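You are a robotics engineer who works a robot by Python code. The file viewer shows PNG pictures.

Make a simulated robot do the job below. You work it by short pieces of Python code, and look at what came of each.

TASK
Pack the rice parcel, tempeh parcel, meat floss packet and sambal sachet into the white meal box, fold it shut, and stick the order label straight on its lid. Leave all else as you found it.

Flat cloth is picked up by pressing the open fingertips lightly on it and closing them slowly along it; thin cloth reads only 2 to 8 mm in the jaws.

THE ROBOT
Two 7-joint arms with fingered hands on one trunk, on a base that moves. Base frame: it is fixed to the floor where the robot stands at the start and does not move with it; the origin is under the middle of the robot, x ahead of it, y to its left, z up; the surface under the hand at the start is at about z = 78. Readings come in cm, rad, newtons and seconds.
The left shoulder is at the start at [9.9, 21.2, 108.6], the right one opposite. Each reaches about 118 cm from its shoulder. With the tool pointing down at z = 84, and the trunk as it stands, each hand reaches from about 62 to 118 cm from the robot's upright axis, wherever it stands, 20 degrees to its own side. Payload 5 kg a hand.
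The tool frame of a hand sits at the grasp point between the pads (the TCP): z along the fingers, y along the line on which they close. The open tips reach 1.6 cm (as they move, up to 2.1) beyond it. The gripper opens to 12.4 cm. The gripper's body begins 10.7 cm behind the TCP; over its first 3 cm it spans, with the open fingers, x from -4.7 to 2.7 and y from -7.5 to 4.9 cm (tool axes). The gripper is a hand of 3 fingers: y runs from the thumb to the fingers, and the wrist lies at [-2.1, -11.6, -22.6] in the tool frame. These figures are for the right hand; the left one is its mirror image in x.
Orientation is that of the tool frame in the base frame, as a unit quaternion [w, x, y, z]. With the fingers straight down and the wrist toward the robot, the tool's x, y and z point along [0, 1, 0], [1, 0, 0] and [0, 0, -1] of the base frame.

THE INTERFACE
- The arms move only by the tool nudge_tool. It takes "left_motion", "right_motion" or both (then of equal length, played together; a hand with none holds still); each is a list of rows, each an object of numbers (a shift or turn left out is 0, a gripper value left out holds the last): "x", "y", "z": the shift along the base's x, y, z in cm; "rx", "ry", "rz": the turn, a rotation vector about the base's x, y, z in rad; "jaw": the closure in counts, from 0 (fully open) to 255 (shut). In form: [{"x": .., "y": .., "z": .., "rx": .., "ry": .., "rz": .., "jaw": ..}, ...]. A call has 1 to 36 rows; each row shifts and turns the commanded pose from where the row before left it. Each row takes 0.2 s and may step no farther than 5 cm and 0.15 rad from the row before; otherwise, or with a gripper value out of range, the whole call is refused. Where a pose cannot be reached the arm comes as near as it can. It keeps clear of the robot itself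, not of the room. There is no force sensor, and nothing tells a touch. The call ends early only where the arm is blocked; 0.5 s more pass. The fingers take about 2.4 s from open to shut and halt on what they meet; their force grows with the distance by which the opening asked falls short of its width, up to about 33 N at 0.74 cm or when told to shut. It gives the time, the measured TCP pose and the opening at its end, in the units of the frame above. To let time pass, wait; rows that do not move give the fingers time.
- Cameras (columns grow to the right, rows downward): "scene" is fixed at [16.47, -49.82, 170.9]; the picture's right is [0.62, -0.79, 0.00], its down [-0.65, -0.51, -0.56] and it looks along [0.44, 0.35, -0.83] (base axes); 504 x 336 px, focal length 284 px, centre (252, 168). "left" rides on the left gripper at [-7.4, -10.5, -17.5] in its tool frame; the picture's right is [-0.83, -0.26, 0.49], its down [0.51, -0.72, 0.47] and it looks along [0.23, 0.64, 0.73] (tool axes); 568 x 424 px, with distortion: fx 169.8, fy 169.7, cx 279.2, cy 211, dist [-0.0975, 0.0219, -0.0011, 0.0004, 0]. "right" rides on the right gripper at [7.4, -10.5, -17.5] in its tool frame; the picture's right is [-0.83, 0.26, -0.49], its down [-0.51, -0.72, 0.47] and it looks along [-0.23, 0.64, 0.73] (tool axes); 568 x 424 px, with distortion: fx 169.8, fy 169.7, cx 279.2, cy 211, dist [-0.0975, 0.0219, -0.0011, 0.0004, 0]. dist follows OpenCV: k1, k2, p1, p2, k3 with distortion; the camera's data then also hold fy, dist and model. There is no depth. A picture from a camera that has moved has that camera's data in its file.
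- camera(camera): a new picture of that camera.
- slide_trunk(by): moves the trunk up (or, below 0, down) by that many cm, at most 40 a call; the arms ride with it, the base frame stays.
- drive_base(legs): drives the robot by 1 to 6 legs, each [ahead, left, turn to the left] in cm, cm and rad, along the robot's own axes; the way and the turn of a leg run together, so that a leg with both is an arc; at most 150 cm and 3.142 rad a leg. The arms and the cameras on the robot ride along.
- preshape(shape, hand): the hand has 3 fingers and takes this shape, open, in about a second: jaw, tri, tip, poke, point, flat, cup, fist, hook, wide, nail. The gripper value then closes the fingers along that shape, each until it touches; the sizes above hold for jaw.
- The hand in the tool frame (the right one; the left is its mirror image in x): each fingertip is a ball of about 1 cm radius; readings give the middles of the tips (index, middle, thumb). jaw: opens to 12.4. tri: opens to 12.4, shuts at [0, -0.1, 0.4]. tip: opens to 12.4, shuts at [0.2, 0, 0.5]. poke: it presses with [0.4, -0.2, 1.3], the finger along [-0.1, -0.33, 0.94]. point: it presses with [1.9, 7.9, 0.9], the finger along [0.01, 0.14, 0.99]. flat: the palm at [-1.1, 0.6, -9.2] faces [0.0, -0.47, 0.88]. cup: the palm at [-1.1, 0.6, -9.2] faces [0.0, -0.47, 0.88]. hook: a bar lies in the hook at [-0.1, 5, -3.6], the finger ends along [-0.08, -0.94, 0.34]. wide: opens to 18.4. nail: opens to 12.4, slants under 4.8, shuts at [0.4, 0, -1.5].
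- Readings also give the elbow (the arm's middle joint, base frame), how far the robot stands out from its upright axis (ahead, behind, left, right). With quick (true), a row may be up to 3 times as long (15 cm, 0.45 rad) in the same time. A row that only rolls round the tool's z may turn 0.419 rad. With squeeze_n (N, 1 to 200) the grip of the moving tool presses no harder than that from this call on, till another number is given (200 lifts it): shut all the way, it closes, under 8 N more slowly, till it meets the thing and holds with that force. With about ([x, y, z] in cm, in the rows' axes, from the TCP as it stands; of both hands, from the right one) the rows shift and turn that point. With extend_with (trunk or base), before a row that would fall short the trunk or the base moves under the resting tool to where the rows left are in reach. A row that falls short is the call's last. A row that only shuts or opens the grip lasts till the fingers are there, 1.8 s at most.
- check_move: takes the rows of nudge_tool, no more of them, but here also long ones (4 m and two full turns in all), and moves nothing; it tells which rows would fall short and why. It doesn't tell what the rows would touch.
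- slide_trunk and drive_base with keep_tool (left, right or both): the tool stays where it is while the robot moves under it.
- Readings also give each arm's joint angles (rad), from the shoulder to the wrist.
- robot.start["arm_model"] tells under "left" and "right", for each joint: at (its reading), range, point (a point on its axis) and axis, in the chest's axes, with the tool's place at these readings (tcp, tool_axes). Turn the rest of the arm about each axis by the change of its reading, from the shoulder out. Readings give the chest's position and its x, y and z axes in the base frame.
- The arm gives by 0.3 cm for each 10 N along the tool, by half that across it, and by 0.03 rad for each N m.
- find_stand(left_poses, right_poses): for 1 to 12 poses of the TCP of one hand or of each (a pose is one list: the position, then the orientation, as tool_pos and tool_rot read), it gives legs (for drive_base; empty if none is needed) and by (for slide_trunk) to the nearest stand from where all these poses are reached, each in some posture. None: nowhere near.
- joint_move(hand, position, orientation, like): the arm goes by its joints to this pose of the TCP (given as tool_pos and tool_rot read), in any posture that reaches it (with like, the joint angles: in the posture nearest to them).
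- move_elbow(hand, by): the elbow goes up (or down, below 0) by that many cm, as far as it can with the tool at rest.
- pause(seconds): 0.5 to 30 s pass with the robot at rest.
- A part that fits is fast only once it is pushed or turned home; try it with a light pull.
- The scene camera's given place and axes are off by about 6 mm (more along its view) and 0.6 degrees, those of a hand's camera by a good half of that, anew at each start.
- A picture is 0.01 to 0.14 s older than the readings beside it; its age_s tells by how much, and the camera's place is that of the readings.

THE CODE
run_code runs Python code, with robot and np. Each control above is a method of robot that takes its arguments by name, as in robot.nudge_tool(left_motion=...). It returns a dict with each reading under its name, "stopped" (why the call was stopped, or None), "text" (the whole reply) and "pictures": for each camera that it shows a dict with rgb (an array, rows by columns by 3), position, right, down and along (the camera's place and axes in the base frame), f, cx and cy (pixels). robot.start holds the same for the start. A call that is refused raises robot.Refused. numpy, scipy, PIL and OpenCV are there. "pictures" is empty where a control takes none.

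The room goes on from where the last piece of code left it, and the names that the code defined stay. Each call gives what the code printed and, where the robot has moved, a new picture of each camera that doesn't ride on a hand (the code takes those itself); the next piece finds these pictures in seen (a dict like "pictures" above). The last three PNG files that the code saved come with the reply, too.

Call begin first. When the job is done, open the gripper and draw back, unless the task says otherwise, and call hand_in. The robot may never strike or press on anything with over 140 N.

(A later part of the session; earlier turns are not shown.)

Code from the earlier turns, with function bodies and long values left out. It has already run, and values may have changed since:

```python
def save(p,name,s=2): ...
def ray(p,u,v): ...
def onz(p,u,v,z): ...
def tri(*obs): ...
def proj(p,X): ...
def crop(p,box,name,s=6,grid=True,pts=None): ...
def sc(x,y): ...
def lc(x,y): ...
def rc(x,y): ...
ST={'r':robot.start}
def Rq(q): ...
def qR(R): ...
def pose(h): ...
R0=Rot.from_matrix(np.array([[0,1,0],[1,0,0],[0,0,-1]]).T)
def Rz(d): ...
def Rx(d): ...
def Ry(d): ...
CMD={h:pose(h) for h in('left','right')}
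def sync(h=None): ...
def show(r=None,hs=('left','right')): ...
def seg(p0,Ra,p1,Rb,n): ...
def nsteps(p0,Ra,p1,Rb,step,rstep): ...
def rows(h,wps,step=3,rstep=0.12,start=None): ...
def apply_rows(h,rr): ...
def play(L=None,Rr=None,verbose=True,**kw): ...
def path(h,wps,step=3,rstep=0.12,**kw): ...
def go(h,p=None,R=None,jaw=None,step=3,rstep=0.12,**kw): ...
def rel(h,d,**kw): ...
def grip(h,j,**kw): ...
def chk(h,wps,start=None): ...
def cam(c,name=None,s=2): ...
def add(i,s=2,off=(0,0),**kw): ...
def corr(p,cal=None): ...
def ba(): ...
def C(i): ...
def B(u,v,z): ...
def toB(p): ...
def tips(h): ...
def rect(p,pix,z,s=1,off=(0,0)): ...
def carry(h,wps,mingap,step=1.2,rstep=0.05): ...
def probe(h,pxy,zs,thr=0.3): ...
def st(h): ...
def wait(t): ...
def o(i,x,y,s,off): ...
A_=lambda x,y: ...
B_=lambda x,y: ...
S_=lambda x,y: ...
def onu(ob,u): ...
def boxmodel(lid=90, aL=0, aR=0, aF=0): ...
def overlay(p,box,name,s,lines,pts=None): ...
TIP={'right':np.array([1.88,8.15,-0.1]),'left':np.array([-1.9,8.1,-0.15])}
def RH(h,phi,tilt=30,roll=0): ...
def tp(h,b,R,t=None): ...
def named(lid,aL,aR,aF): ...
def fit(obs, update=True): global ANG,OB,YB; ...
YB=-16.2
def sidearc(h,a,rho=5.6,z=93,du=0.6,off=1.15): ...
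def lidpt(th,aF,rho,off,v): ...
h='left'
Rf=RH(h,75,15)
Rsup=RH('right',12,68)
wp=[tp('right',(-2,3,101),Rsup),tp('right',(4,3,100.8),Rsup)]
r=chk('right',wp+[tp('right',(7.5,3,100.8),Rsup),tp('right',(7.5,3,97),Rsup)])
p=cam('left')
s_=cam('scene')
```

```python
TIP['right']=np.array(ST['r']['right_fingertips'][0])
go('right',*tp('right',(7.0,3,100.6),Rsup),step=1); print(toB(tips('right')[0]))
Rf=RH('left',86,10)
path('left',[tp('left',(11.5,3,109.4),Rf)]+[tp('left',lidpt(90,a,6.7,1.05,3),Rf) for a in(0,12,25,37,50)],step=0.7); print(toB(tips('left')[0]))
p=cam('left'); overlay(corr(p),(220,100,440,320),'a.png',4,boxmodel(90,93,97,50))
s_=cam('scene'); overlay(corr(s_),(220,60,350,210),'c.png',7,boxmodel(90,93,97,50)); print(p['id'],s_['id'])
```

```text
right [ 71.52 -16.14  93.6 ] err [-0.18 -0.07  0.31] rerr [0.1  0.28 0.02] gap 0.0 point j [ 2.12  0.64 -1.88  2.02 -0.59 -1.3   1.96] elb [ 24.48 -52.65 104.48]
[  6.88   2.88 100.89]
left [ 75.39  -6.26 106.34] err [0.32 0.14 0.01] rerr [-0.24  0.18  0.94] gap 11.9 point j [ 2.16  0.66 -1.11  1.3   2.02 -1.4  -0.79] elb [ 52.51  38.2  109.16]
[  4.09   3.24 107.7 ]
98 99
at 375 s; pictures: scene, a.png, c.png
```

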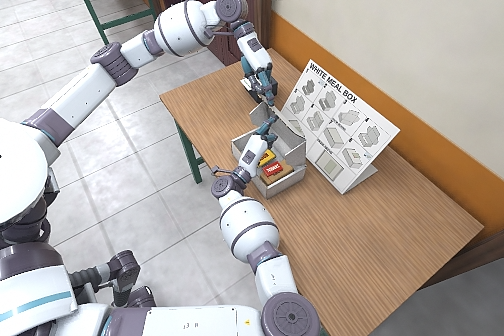

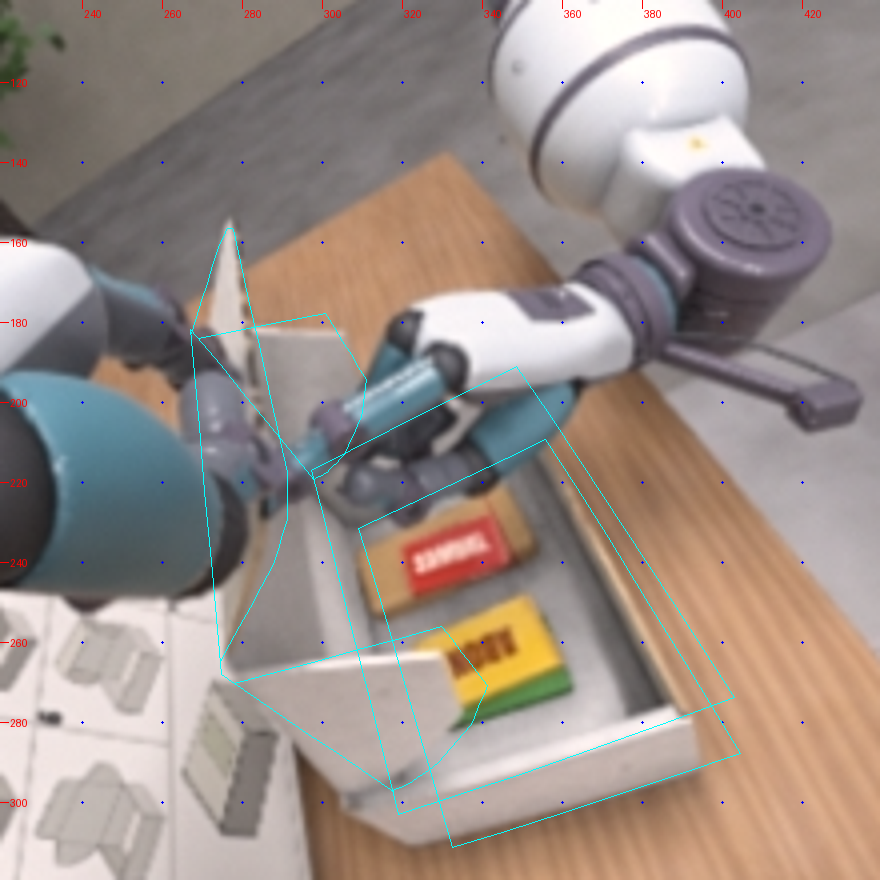

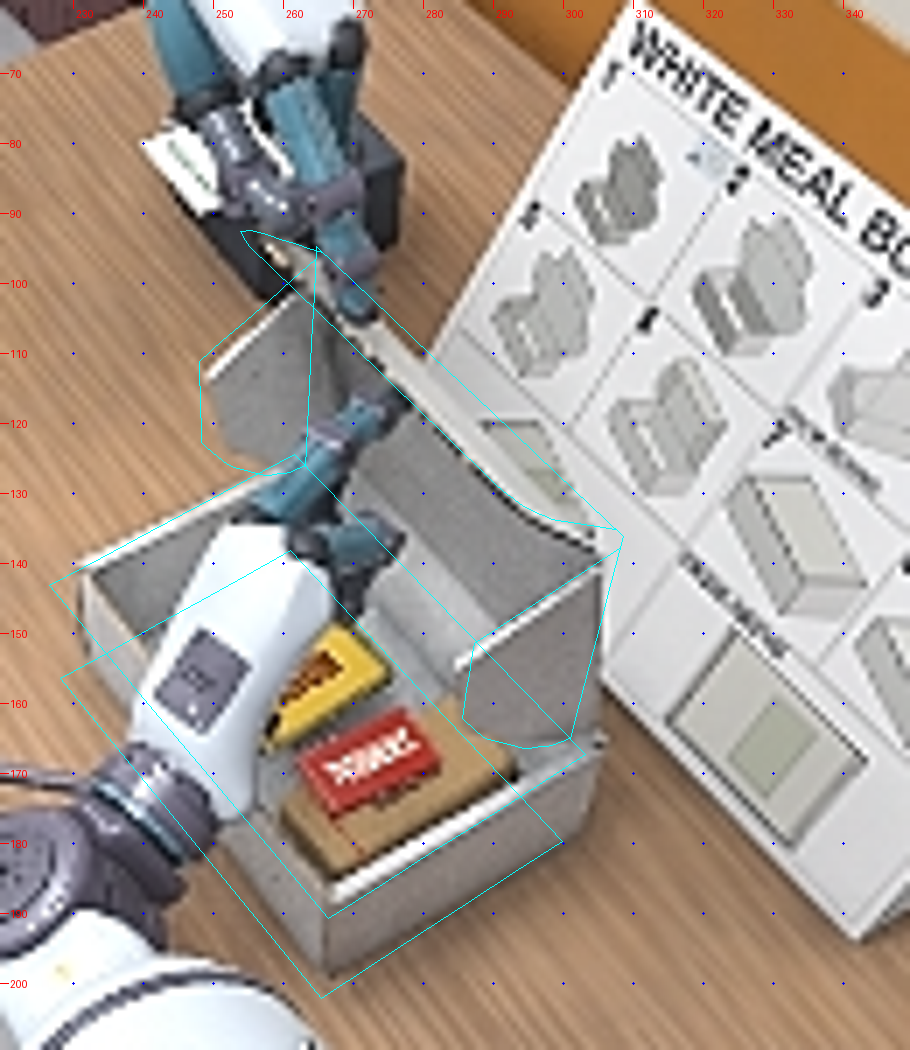

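```python
ANG=[82,93,97,30]
fit([(98,4,(220,100),dict(FL=(688,718),BL=(342,803),tipL=(443,657),sfL=(245,678),tipR=(342,332),cR=(231,222),BLb=(410,845))),
     (99,7,(220,60),dict(tipL=(203,376),tipR=(455,668),sfR=(602,568),FL=(75,566),FR=(330,902),FRb=(330,975),BR=(608,742),BRb=(592,815)))])
overlay(C(98),(220,100,440,320),'a.png',4,boxmodel(*ANG))
print(toB(tips('left')[0]),toB(tips('right')[0]),lidpt(ANG[0],ANG[3],0,0,0))
```

```text
centre [ 68.95 -15.97] yaw -19.1 lid,aL,aR,aF [ 80.73  89.13 100.78  33.31] rms 1.27
[  2.09   3.48 107.7 ] [  4.77   3.15 100.55] [  5.51   0.   102.39]
at 375 s; pictures: a.png
```

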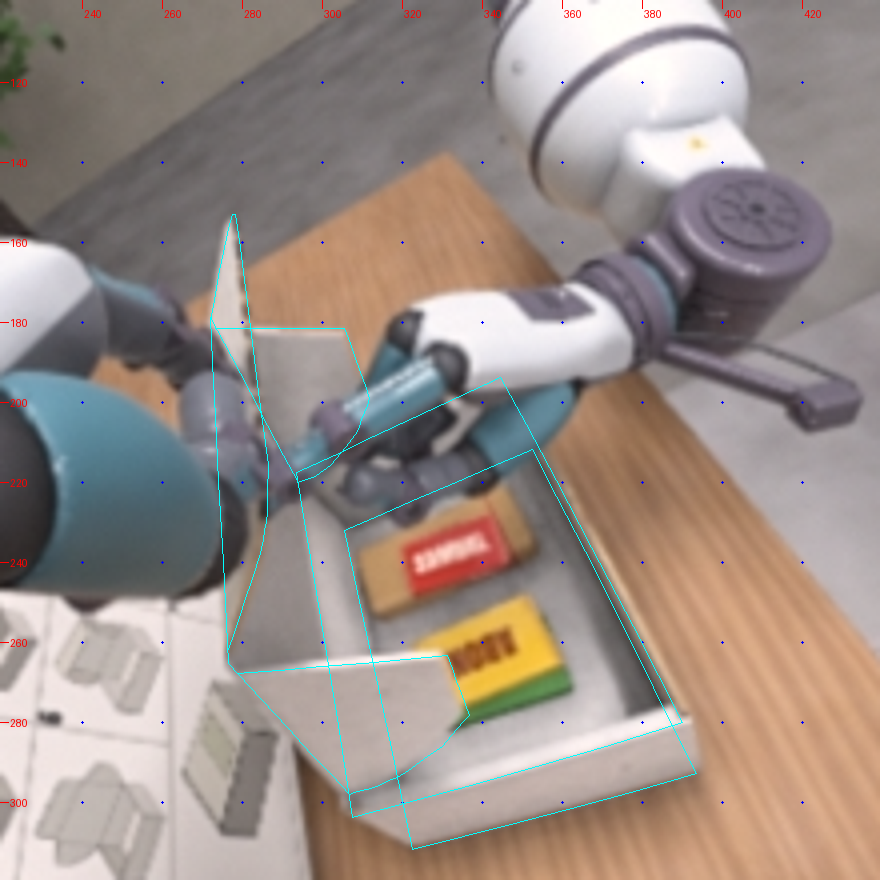

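```python
sync(); Rf=CMD['left'][1]; Rsup=CMD['right'][1]
def both(lw,rw,step=0.7,**kw):
    L=[];Rr=[];sl=CMD['left'];sr=CMD['right']
    for a,b in zip(lw,rw):
        a=a or sl; b=b or sr
        n=max(nsteps(sl[0],sl[1],a[0],a[1],step,0.08),nsteps(sr[0],sr[1],b[0],b[1],step,0.08))
        L+=seg(sl[0],sl[1],a[0],a[1],n); Rr+=seg(sr[0],sr[1],b[0],b[1],n); sl,sr=a,b
    return play(L,Rr,**kw)
lw=[tp('left',lidpt(81,a,6.3,1.0,3.3),Rf) for a in(45,60,73,86)]
rw=[tp('right',(4.77+0.16*(100.55-z),3.15,z),Rsup) for z in(100.55,100.3,99.2,97.6)]
both(lw,rw)
p=cam('left'); overlay(corr(p),(220,100,440,320),'a.png',4,boxmodel(81,92,98,86))
s_=cam('scene'); overlay(corr(s_),(220,60,350,210),'c.png',7,boxmodel(81,92,98,86)); print(p['id'],s_['id'])
```

```text
left [ 72.54  -5.65 101.7 ] err [-0.15 -0.17  0.27] rerr [-0.35  0.1  -0.59] gap 0.0 point j [ 2.09  0.73 -1.13  1.44  2.02 -1.33 -0.77] elb [ 51.32  41.7  106.71]
right [ 71.78 -16.33  90.44] err [-0.13  0.05  0.17] rerr [-0.03 -0.11 -0.11] gap 0.0 point j [ 2.06  0.63 -1.89  1.97 -0.66 -1.3   2.  ] elb [ 24.65 -52.33 102.77]
100 101
at 377 s; pictures: scene, a.png, c.png
```

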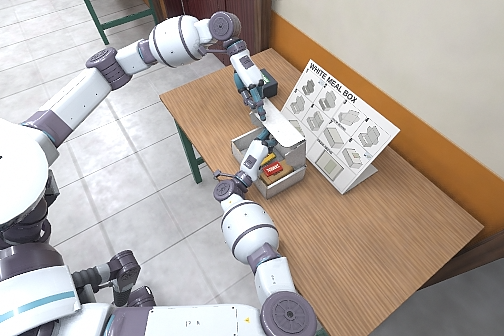

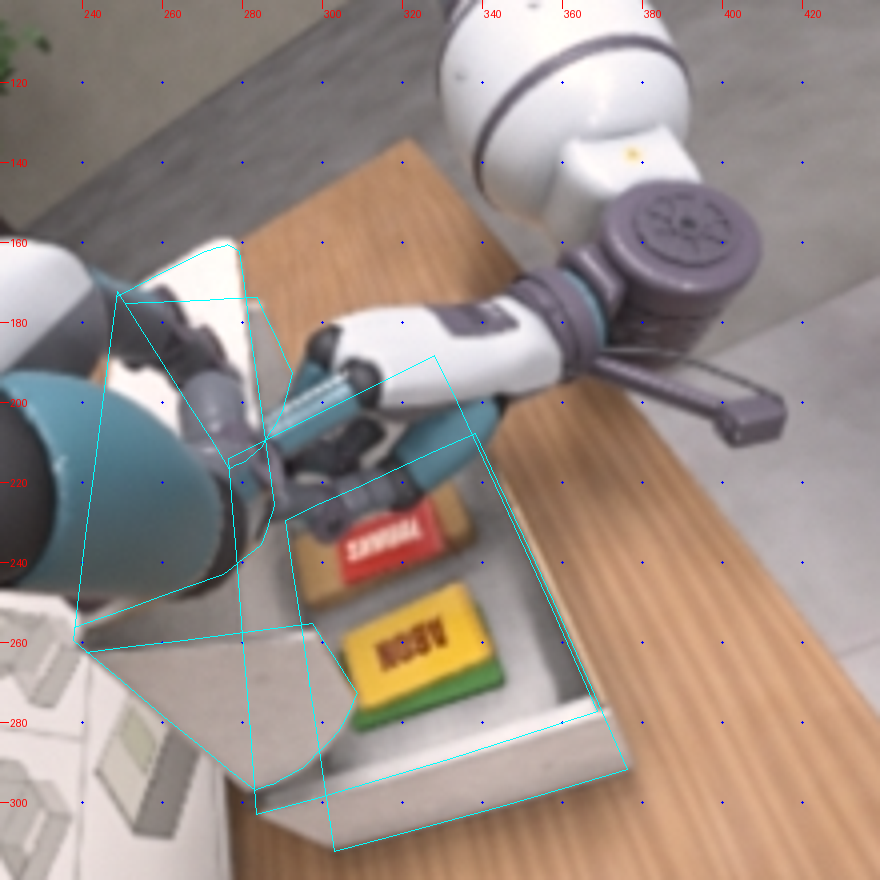

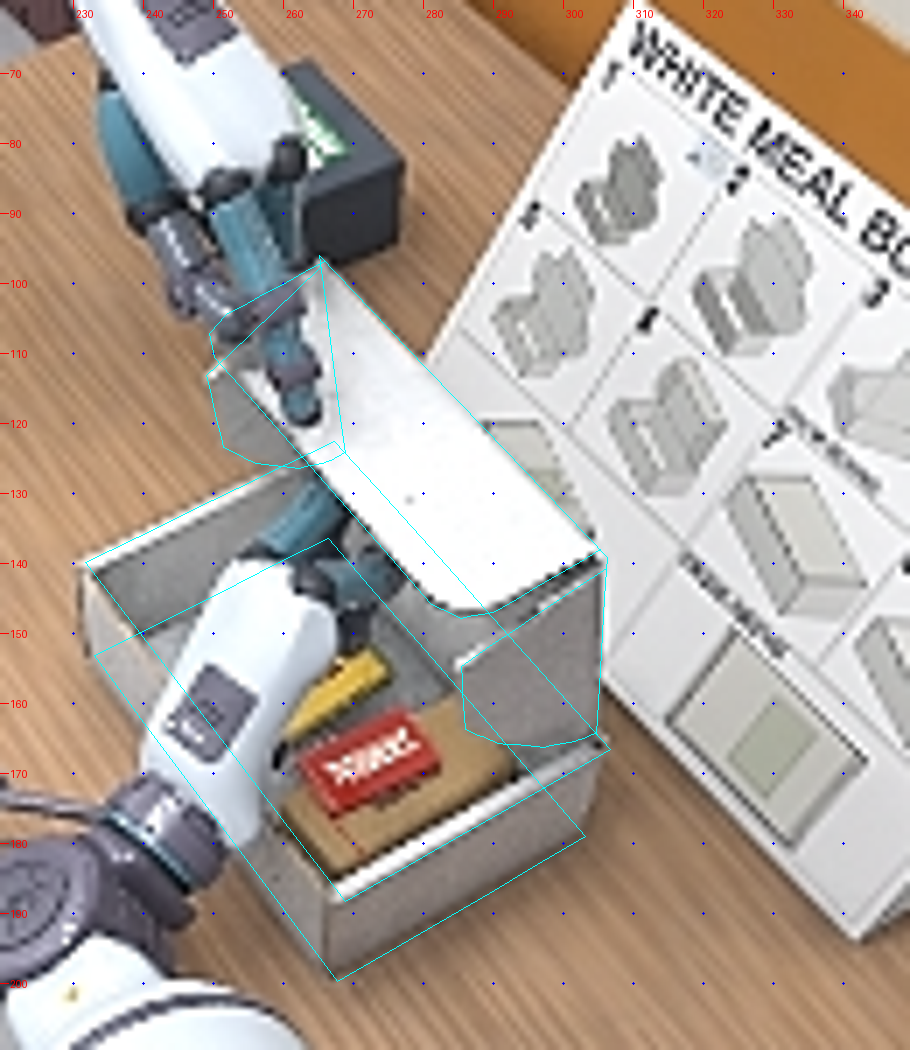

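```python
both([tp('left',lidpt(81,90,6.3,1.0,3.3),Rf)],[tp('right',(4.5,3.15,96.6),Rsup)])
go('right',*tp('right',(-9,2,97.0),Rsup),step=1.5)
path('left',[tp('left',lidpt(81,100,6.2,1.0,3.3),Rf)],step=0.5)
s_=cam('scene'); overlay(corr(s_),(220,60,350,210),'b.png',7,boxmodel(81,92,98,100))
path('left',[tp('left',lidpt(84,85,6.3,1.0,3.3),Rf),tp('left',lidpt(87,65,6.3,1.2,3.3),Rf),tp('left',(1,3.3,111),Rf)],step=0.8)
wait(1)
p=cam('left'); overlay(corr(p),(220,100,440,320),'a.png',4,boxmodel(88,92,98,70))
s_=cam('scene'); overlay(corr(s_),(220,60,350,210),'c.png',7,boxmodel(88,92,98,70)); print(p['id'],s_['id'])
```

```text
left [ 72.34  -5.61 101.18] err [-0.33 -0.13  0.2 ] rerr [-0.24  0.06 -0.93] gap 11.94 point j [ 2.09  0.73 -1.13  1.44  2.02 -1.33 -0.78] elb [ 51.45  41.36 106.24]
right [ 71.4  -16.06  89.34] err [0.19 0.08 0.07] rerr [ 0.09  0.47 -0.25] gap 0.0 point j [ 2.06  0.62 -1.9   1.98 -0.66 -1.32  2.  ] elb [ 24.52 -51.94 102.15]
right [ 58.39 -13.02  89.84] err [ 0.31 -0.21  0.17] rerr [ 0.16  0.53 -0.2 ] gap 0.0 point j [ 2.01  0.69 -1.95  2.29 -0.73 -1.53  1.86] elb [ 22.03 -53.97 100.65]
left [72.7  -5.63 99.88] err [-0.15 -0.09 -0.03] rerr [-0.12  0.03 -1.04] gap 11.9 point j [ 2.07  0.73 -1.13  1.44  2.01 -1.32 -0.79] elb [ 51.43  41.61 105.66]
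left [ 74.21  -6.15 109.49] err [-0.15 -0.09 -0.09] rerr [ 0.2  -0.22 -0.91] gap 0.0 point j [ 2.19  0.66 -1.1   1.31  2.04 -1.44 -0.76] elb [ 52.56  37.75 111.09]
103 104
at 386 s; pictures: scene, b.png, a.png, c.png
```

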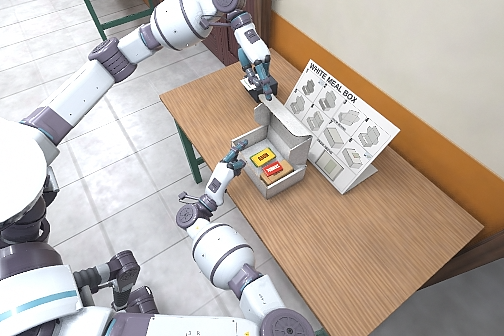

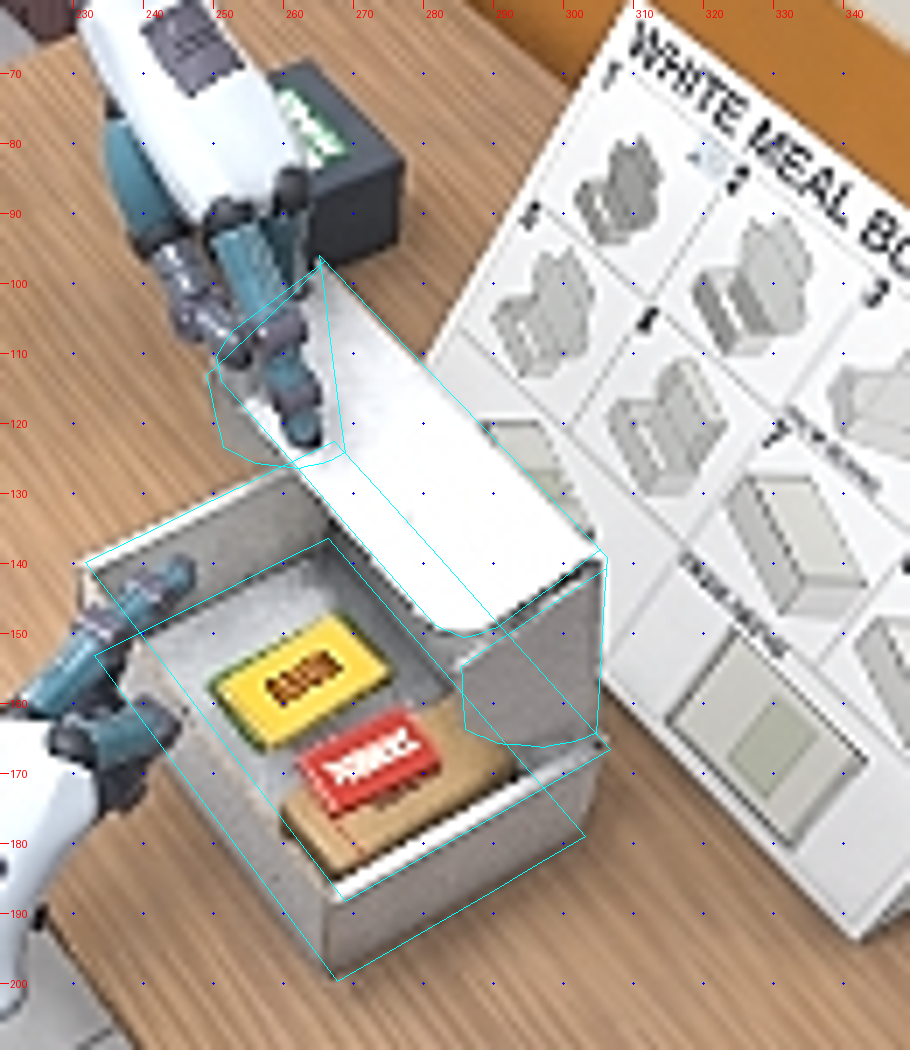

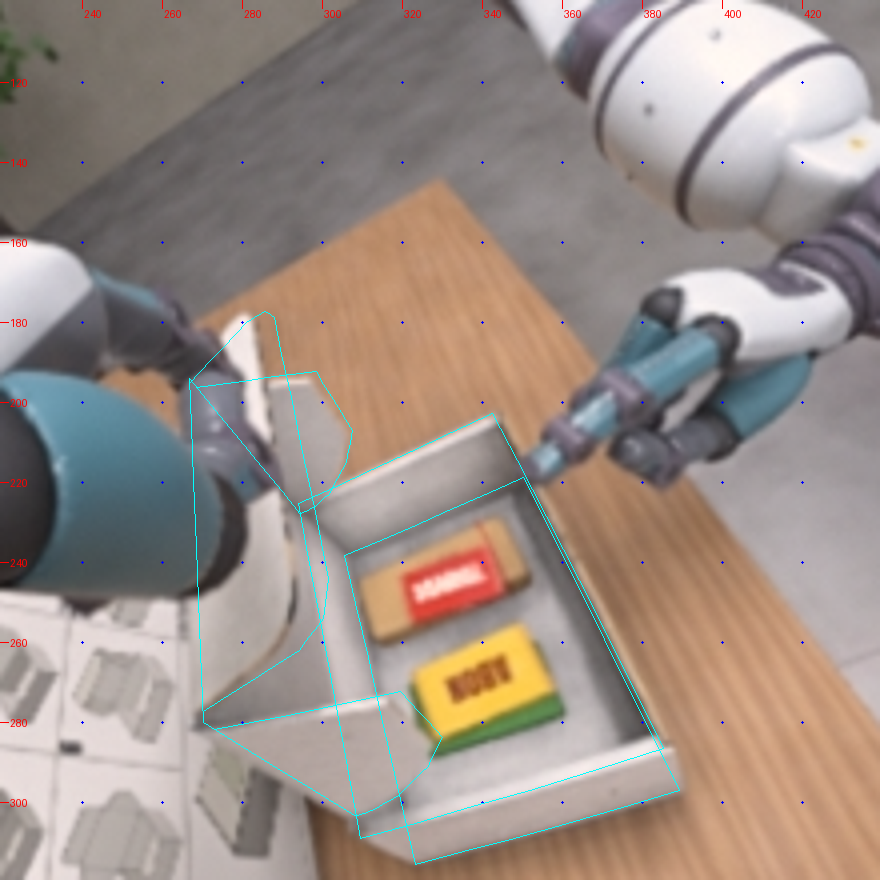

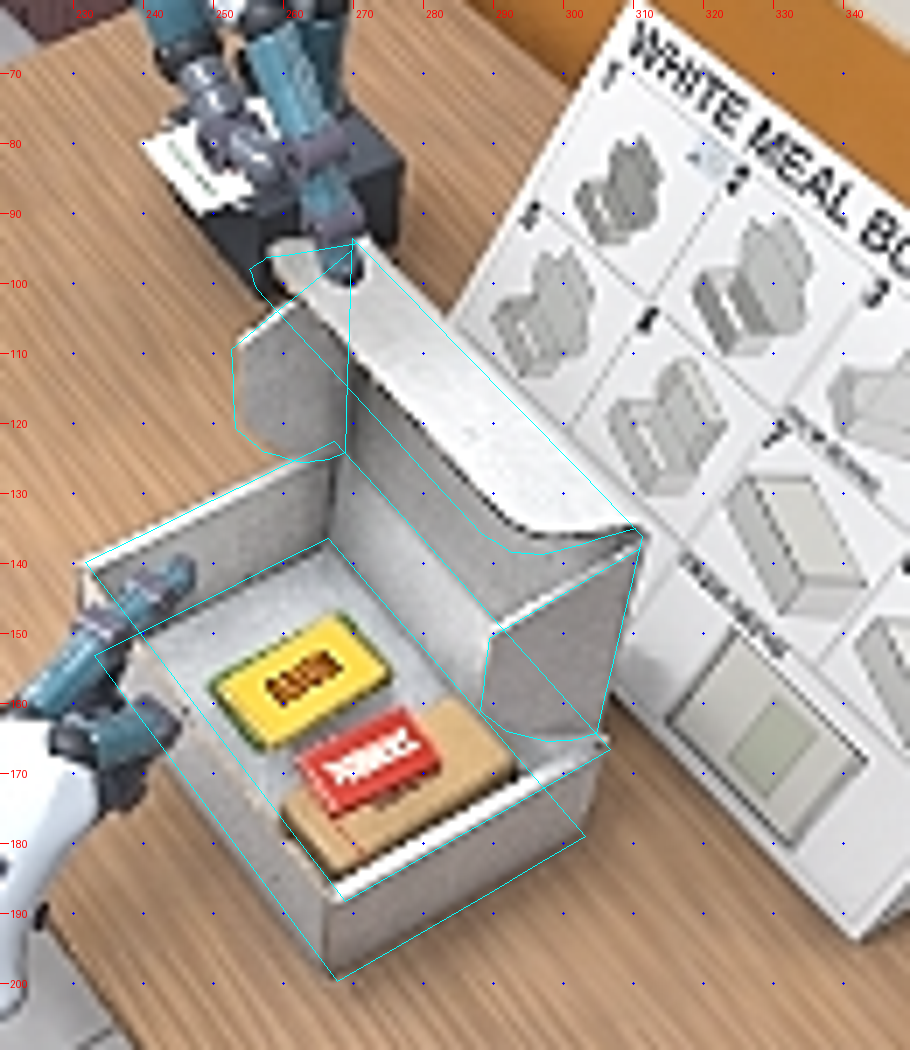

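```python
ANG=[89,92,98,60]; sync()
Rst=RH('right',100,15)
wp=[tp('right',(-10,-16,98),RH('right',40,40)),tp('right',(3,-23,94),RH('right',85,15)),tp('right',(11.5,-19,87),Rst),tp('right',(11,-2,84.3),Rst)]
r=chk('right',wp+[tp('right',(7.5,0,84),Rst)])
Rpu=RH('left',18,45)
wl=[tp('left',(-6,6,112),RH('left',50,25)),tp('left',(-3,0,110),Rpu)]
r2=chk('left',wl+[tp('left',lidpt(t,a,4,1,0),Rpu) for t,a in[(85,70),(60,95),(35,108),(18,105)]])
if 'every row' in r['text'] and 'every row' in r2['text']:
    path('right',wp,step=2.5); print(toB(tips('right')))
    path('left',wl,step=2.5)
    p=cam('right','a.png')
```

```text
every row is in reach
right fingertips at the last pose, as now bent (base frame): [[75.8, -18.4, 84.0], [77.5, -28.9, 88.5], [74.6, -23.0, 86.2]]
every row is in reach
left fingertips at the last pose, as now bent (base frame): [[61.0, -13.3, 87.6], [54.3, -4.0, 86.4], [56.7, -10.5, 87.0]]
right [ 78.97 -29.09  82.05] err [-0.39  0.19 -0.21] rerr [-0.01  0.03  0.06] gap 0.0 point j [ 1.92  0.26 -0.84  0.6   1.78 -1.6  -1.45] elb [ 34.83 -38.75  97.89]
[[ 10.56  -2.02  84.02]
 [ 15.62 -11.52  88.48]
 [ 11.01  -6.86  86.13]]
left [ 62.8  -10.23 104.48] err [-0.1  -0.06  0.  ] rerr [-0.22  0.09 -0.05] gap 0.0 point j [ 1.87  0.89 -1.1   2.35  0.3  -1.13  1.18] elb [47.2  48.39 99.57]
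at 401 s; pictures: scene, a.png
```

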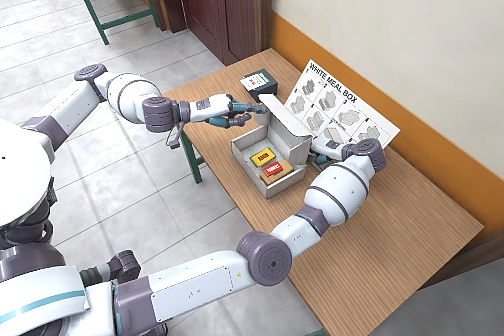

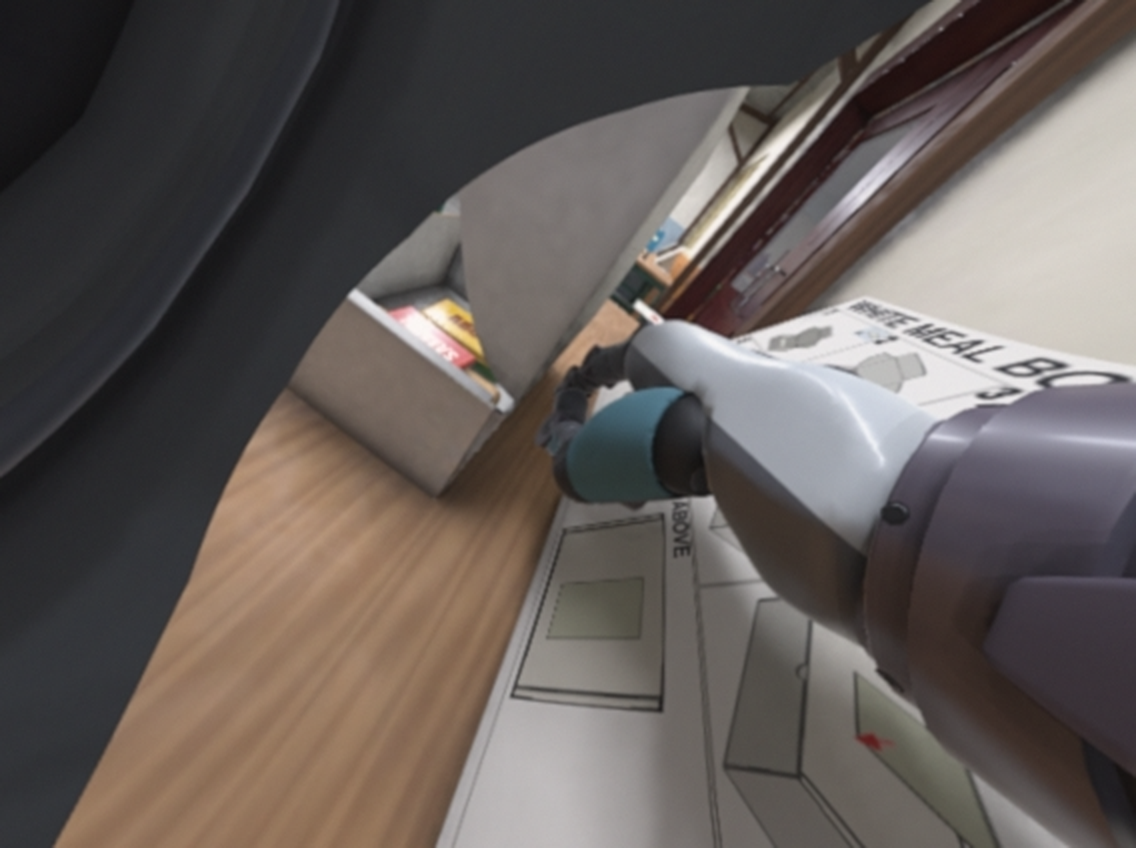

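```python
sync('right')
Rst=RH('right',92,12)*Ry(10)
go('right',*tp('right',(10.8,-2,84.3),Rst),step=1,rstep=0.05)
print(toB(tips('right')))
p,R=pose('right'); print('wrist',toB(p+R.apply([-2.1,-11.6,-22.6])),'wrist rear',toB(p+R.apply([-7,-11.6,-20])))
ST['r']=robot.move_elbow(hand='right',by=8); show(hs=['right'])
p=cam('right','a.png')
```

```text
right [ 78.16 -29.26  82.57] err [ 0.12 -0.02  0.23] rerr [ 0.11 -0.3   0.2 ] gap 0.0 point j [ 1.96  0.23 -0.86  0.52  1.76 -1.64 -1.29] elb [ 35.77 -37.81  99.93]
[[ 10.87  -2.06  84.48]
 [ 15.7  -11.74  88.8 ]
 [ 11.2   -6.79  86.85]]
wrist [ 19.56 -25.27 101.54] wrist rear [ 23.92 -24.38  98.23]
right [ 78.17 -29.17  82.58] err [0.13 0.07 0.24] rerr [ 0.12 -0.31  0.31] gap 0.0 point j [ 2.2   0.28 -1.89  0.53  2.73 -1.44 -1.45] elb [ 35.71 -39.48 107.21]
at 404 s; pictures: scene, a.png
```

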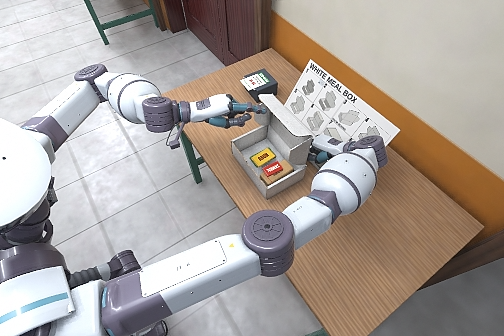

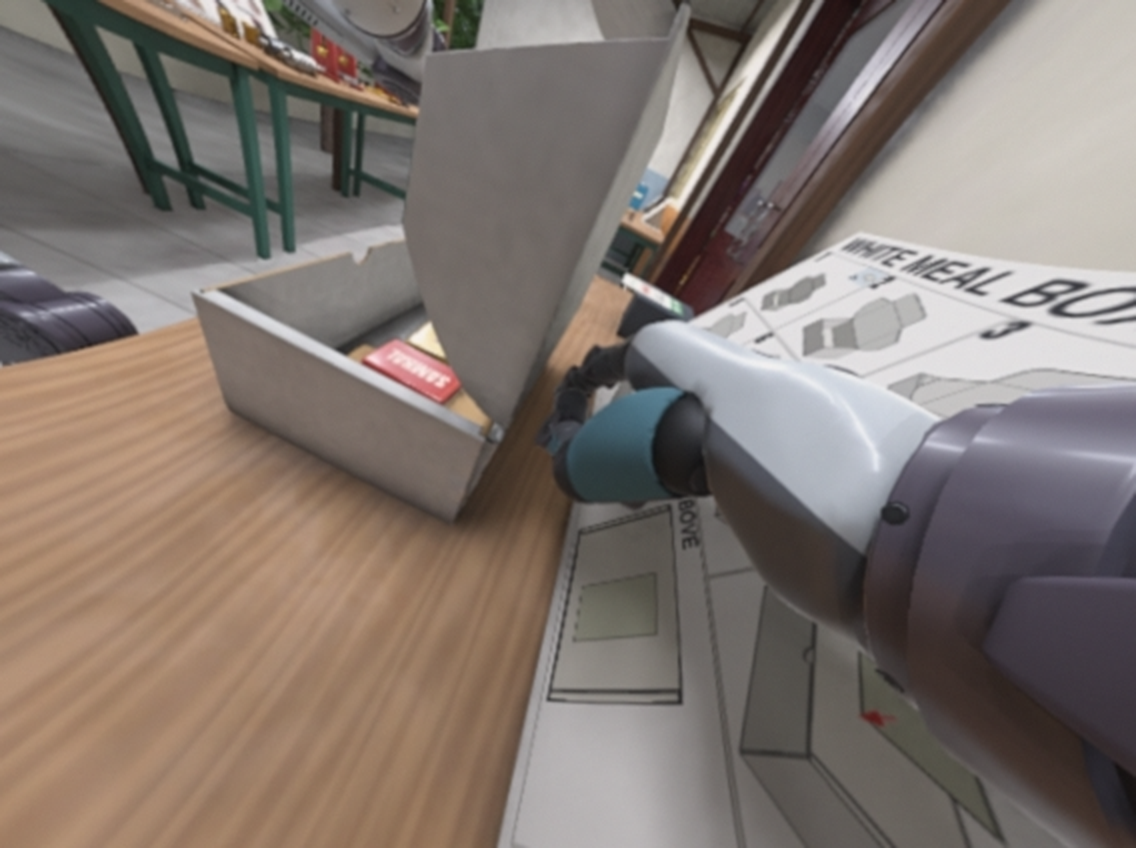

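```python
go('right',*tp('right',(9.6,-0.7,83.8),Rst),step=1,verbose=False)
go('right',*tp('right',(7.6,-0.7,83.8),Rst),step=0.4); print(toB(tips('right')))
OB=B(-1.45,0,0)
p=cam('right'); overlay(corr(p),(60,0,380,290),'a.png',4,boxmodel(*ANG))
s_=cam('scene'); overlay(corr(s_),(220,60,350,210),'c.png',7,boxmodel(*ANG)); print(p['id'],s_['id'])
```

```text
right [ 75.84 -26.96  82.04] err [0.4  0.01 0.2 ] rerr [-0.   -0.14 -0.  ] gap 11.92 point j [ 2.15  0.4  -1.68  0.79  2.51 -1.33 -1.31] elb [ 32.79 -44.11 106.05]
[[  8.08  -0.75  84.02]
 [ 12.76 -10.32  88.27]
 [  8.28  -5.35  86.31]]
107 108
at 406 s; pictures: scene, a.png, c.png
```

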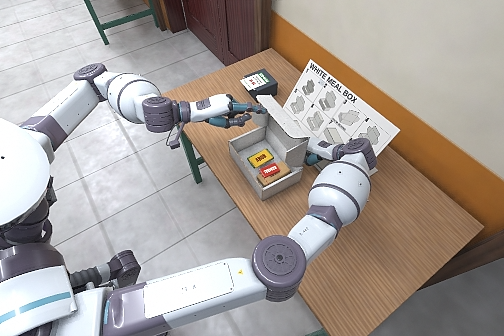

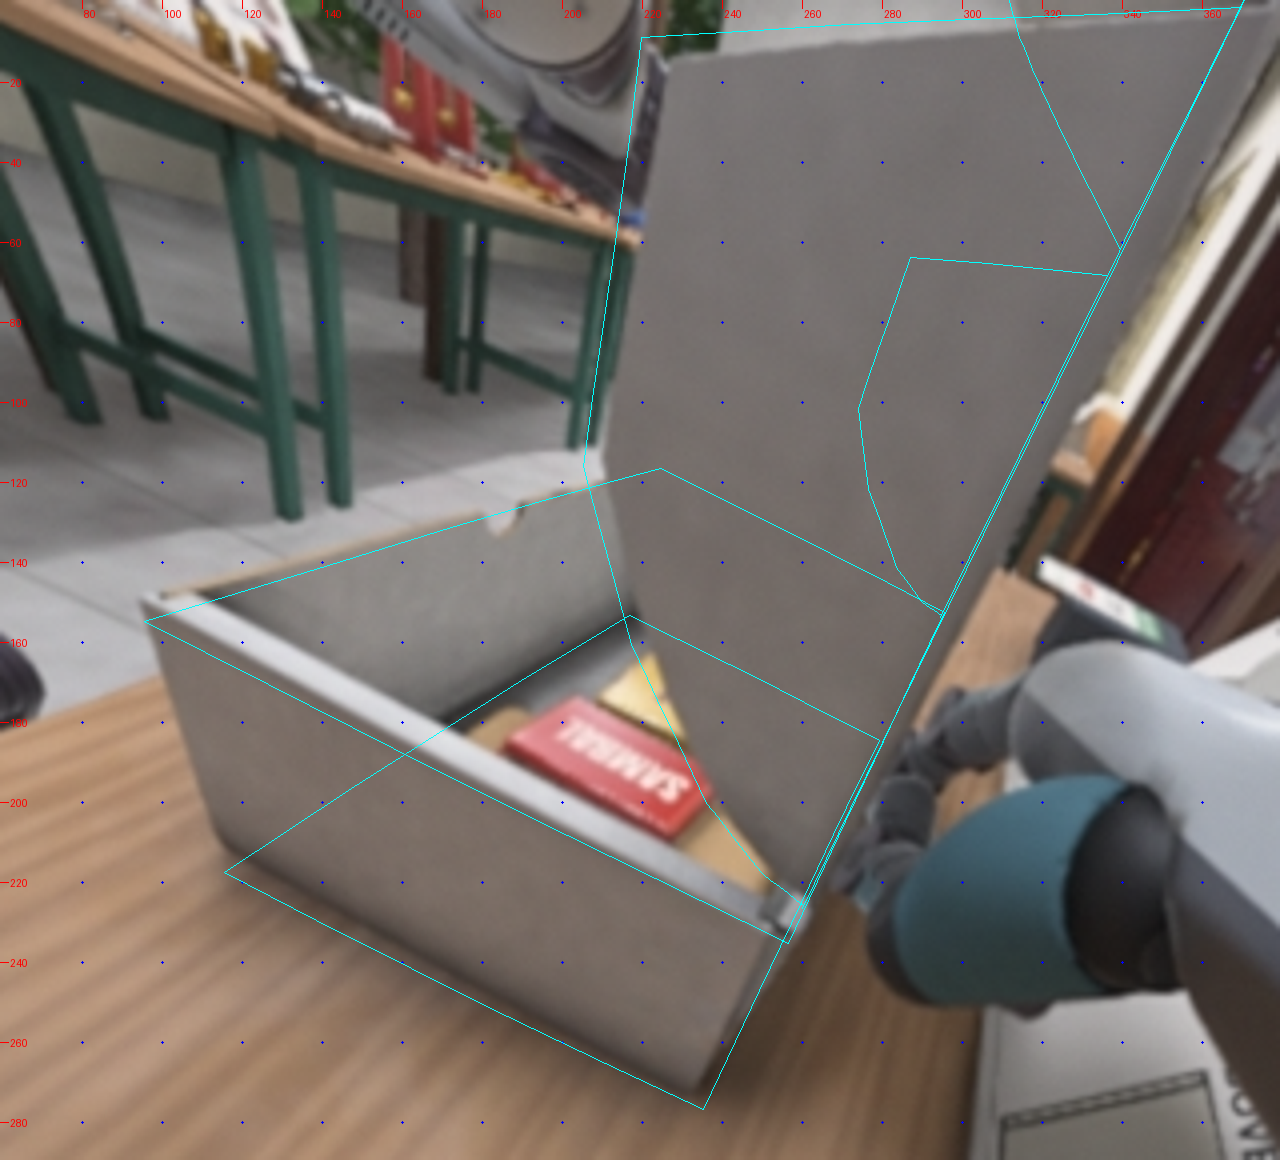

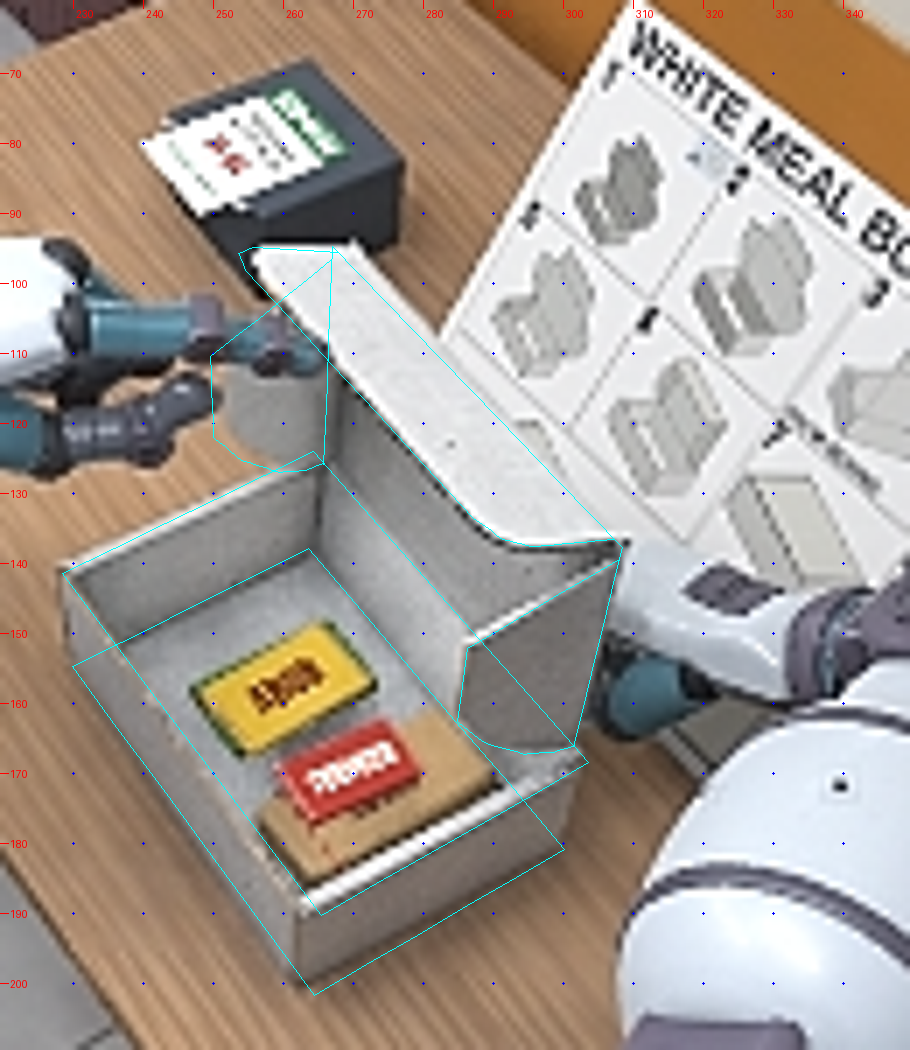

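```python
fit([(107,4,(60,0),dict(FR=(142,598),FRb=(220,840),BRb=(700,1092),tipR=(668,68),sfR=(1245,15),BR=(790,932))),
     (108,7,(220,60),dict(FL=(58,566),FR=(302,910),FRb=(303,990),tipR=(468,652),sfR=(625,560),cL=(252,255),ffR=(620,545),BL=(318,452)))])
sync('left'); Rpu=RH('left',18,45)
def pp(t,a,v=-0.7,off=1.0,dr=0):
    rho=5.8-0.9*np.radians((89-t)+(a-60))+dr
    return tp('left',lidpt(t,a,rho,off,v),Rpu)
path('left',[tp('left',lidpt(89,60,5.8,3.0,-0.7),Rpu)],step=1.5)
path('left',[pp(*x) for x in[(89,60),(83,74),(74,86),(62,96)]],step=0.6)
print(toB(tips('left')[0]))
p=cam('right'); overlay(corr(p),(60,0,380,290),'a.png',3,boxmodel(62,92,98,96))
s_=cam('scene'); overlay(corr(s_),(220,60,350,210),'c.png',7,boxmodel(62,92,98,96)); print(p['id'],s_['id'])
p=cam('left','b.png')
```

```text
centre [ 67.58 -15.19] yaw -20.0 lid,aL,aR,aF [ 89.98  92.   102.52  61.79] rms 1.70
left [ 68.05 -12.42 102.82] err [-0.09 -0.02  0.31] rerr [-0.23 -0.07 -0.19] gap 0.0 point j [ 1.84  0.85 -1.12  2.2   0.27 -1.01  1.15] elb [47.82 46.97 98.65]
left [60.46 -9.66 93.6 ] err [ 0.01 -0.05  0.26] rerr [-0.48 -0.36 -0.26] gap 11.92 point j [ 1.65  0.92 -1.16  2.39  0.01 -1.05  1.26] elb [44.04 50.74 93.15]
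[-3.98 -0.68 99.2 ]
109 110
at 414 s; pictures: scene, a.png, c.png, b.png
```

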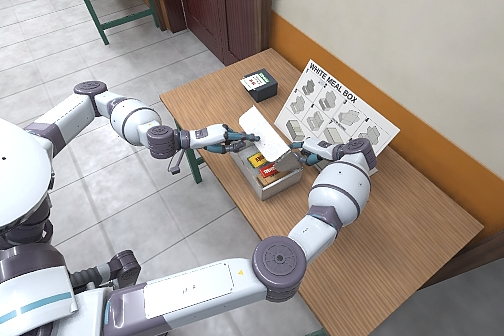

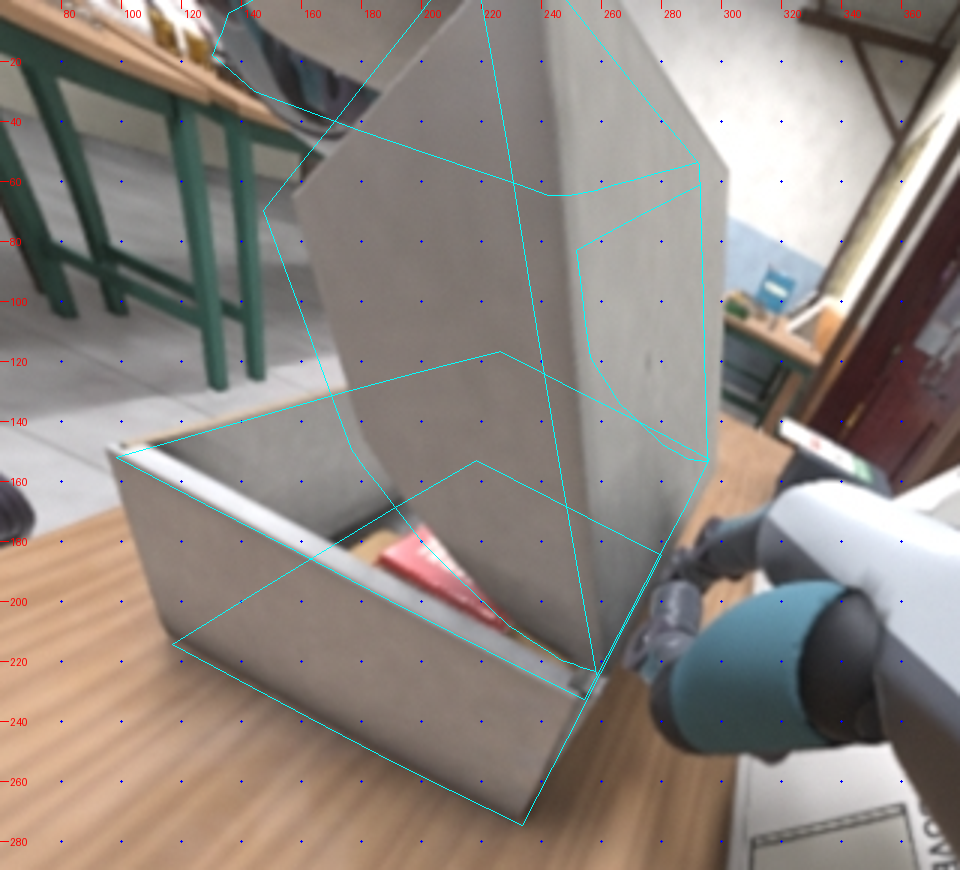

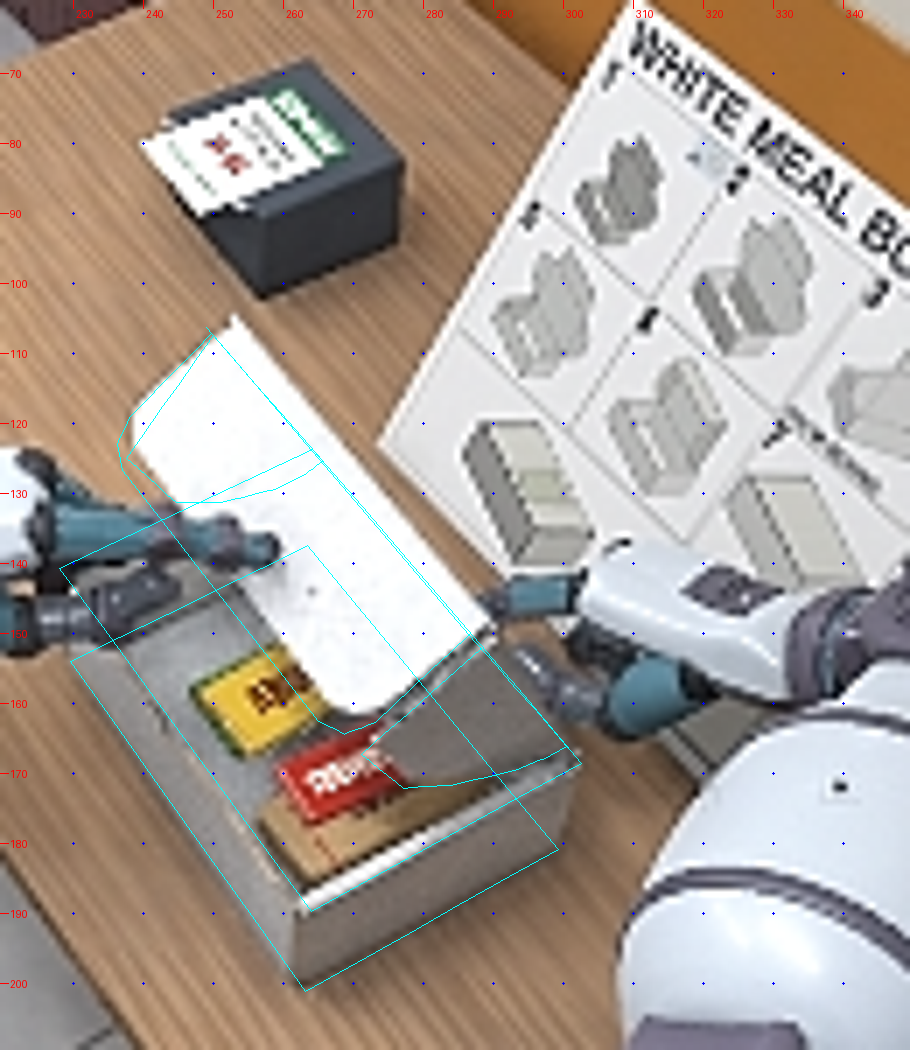

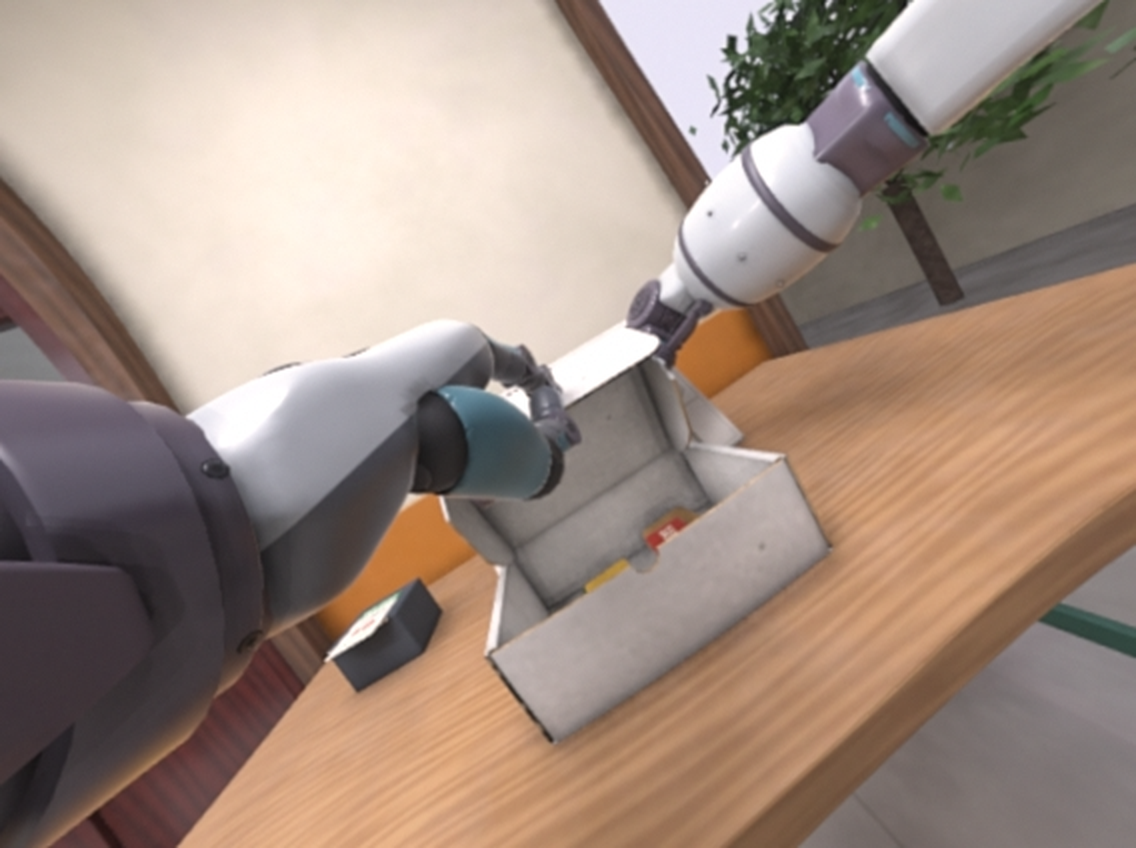

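```python
Rpu=RH('left',24,42)
r=chk('left',[pp(*x) for x in[(50,102),(37,107),(26,108),(17,104)]])
if 'every row' in r['text']:
    path('left',[pp(*x) for x in[(55,100),(46,104),(37,107)]],step=0.6)
    print(toB(tips('left')[0]))
    p=cam('right'); overlay(corr(p),(60,0,380,290),'a.png',3,boxmodel(37,92,98,107))
    s_=cam('scene'); overlay(corr(s_),(210,100,330,210),'c.png',8,boxmodel(37,92,98,107)); print(p['id'],s_['id'])
    p=cam('left'); overlay(corr(p),(190,130,450,370),'b.png',4,boxmodel(37,92,98,107))
```

```text
every row is in reach
left fingertips at the last pose, as now bent (base frame): [[59.5, -13.1, 87.4], [53.8, -3.0, 86.8], [55.5, -9.8, 87.1]]
left [57.82 -7.95 87.61] err [-0.02  0.09  0.28] rerr [-0.39 -0.63 -0.23] gap 11.92 point j [ 1.57  1.01 -1.21  2.4  -0.03 -0.89  1.27] elb [41.02 54.09 92.81]
[-7.45 -0.59 92.81]
112 113
at 417 s; pictures: scene, a.png, c.png, b.png
```

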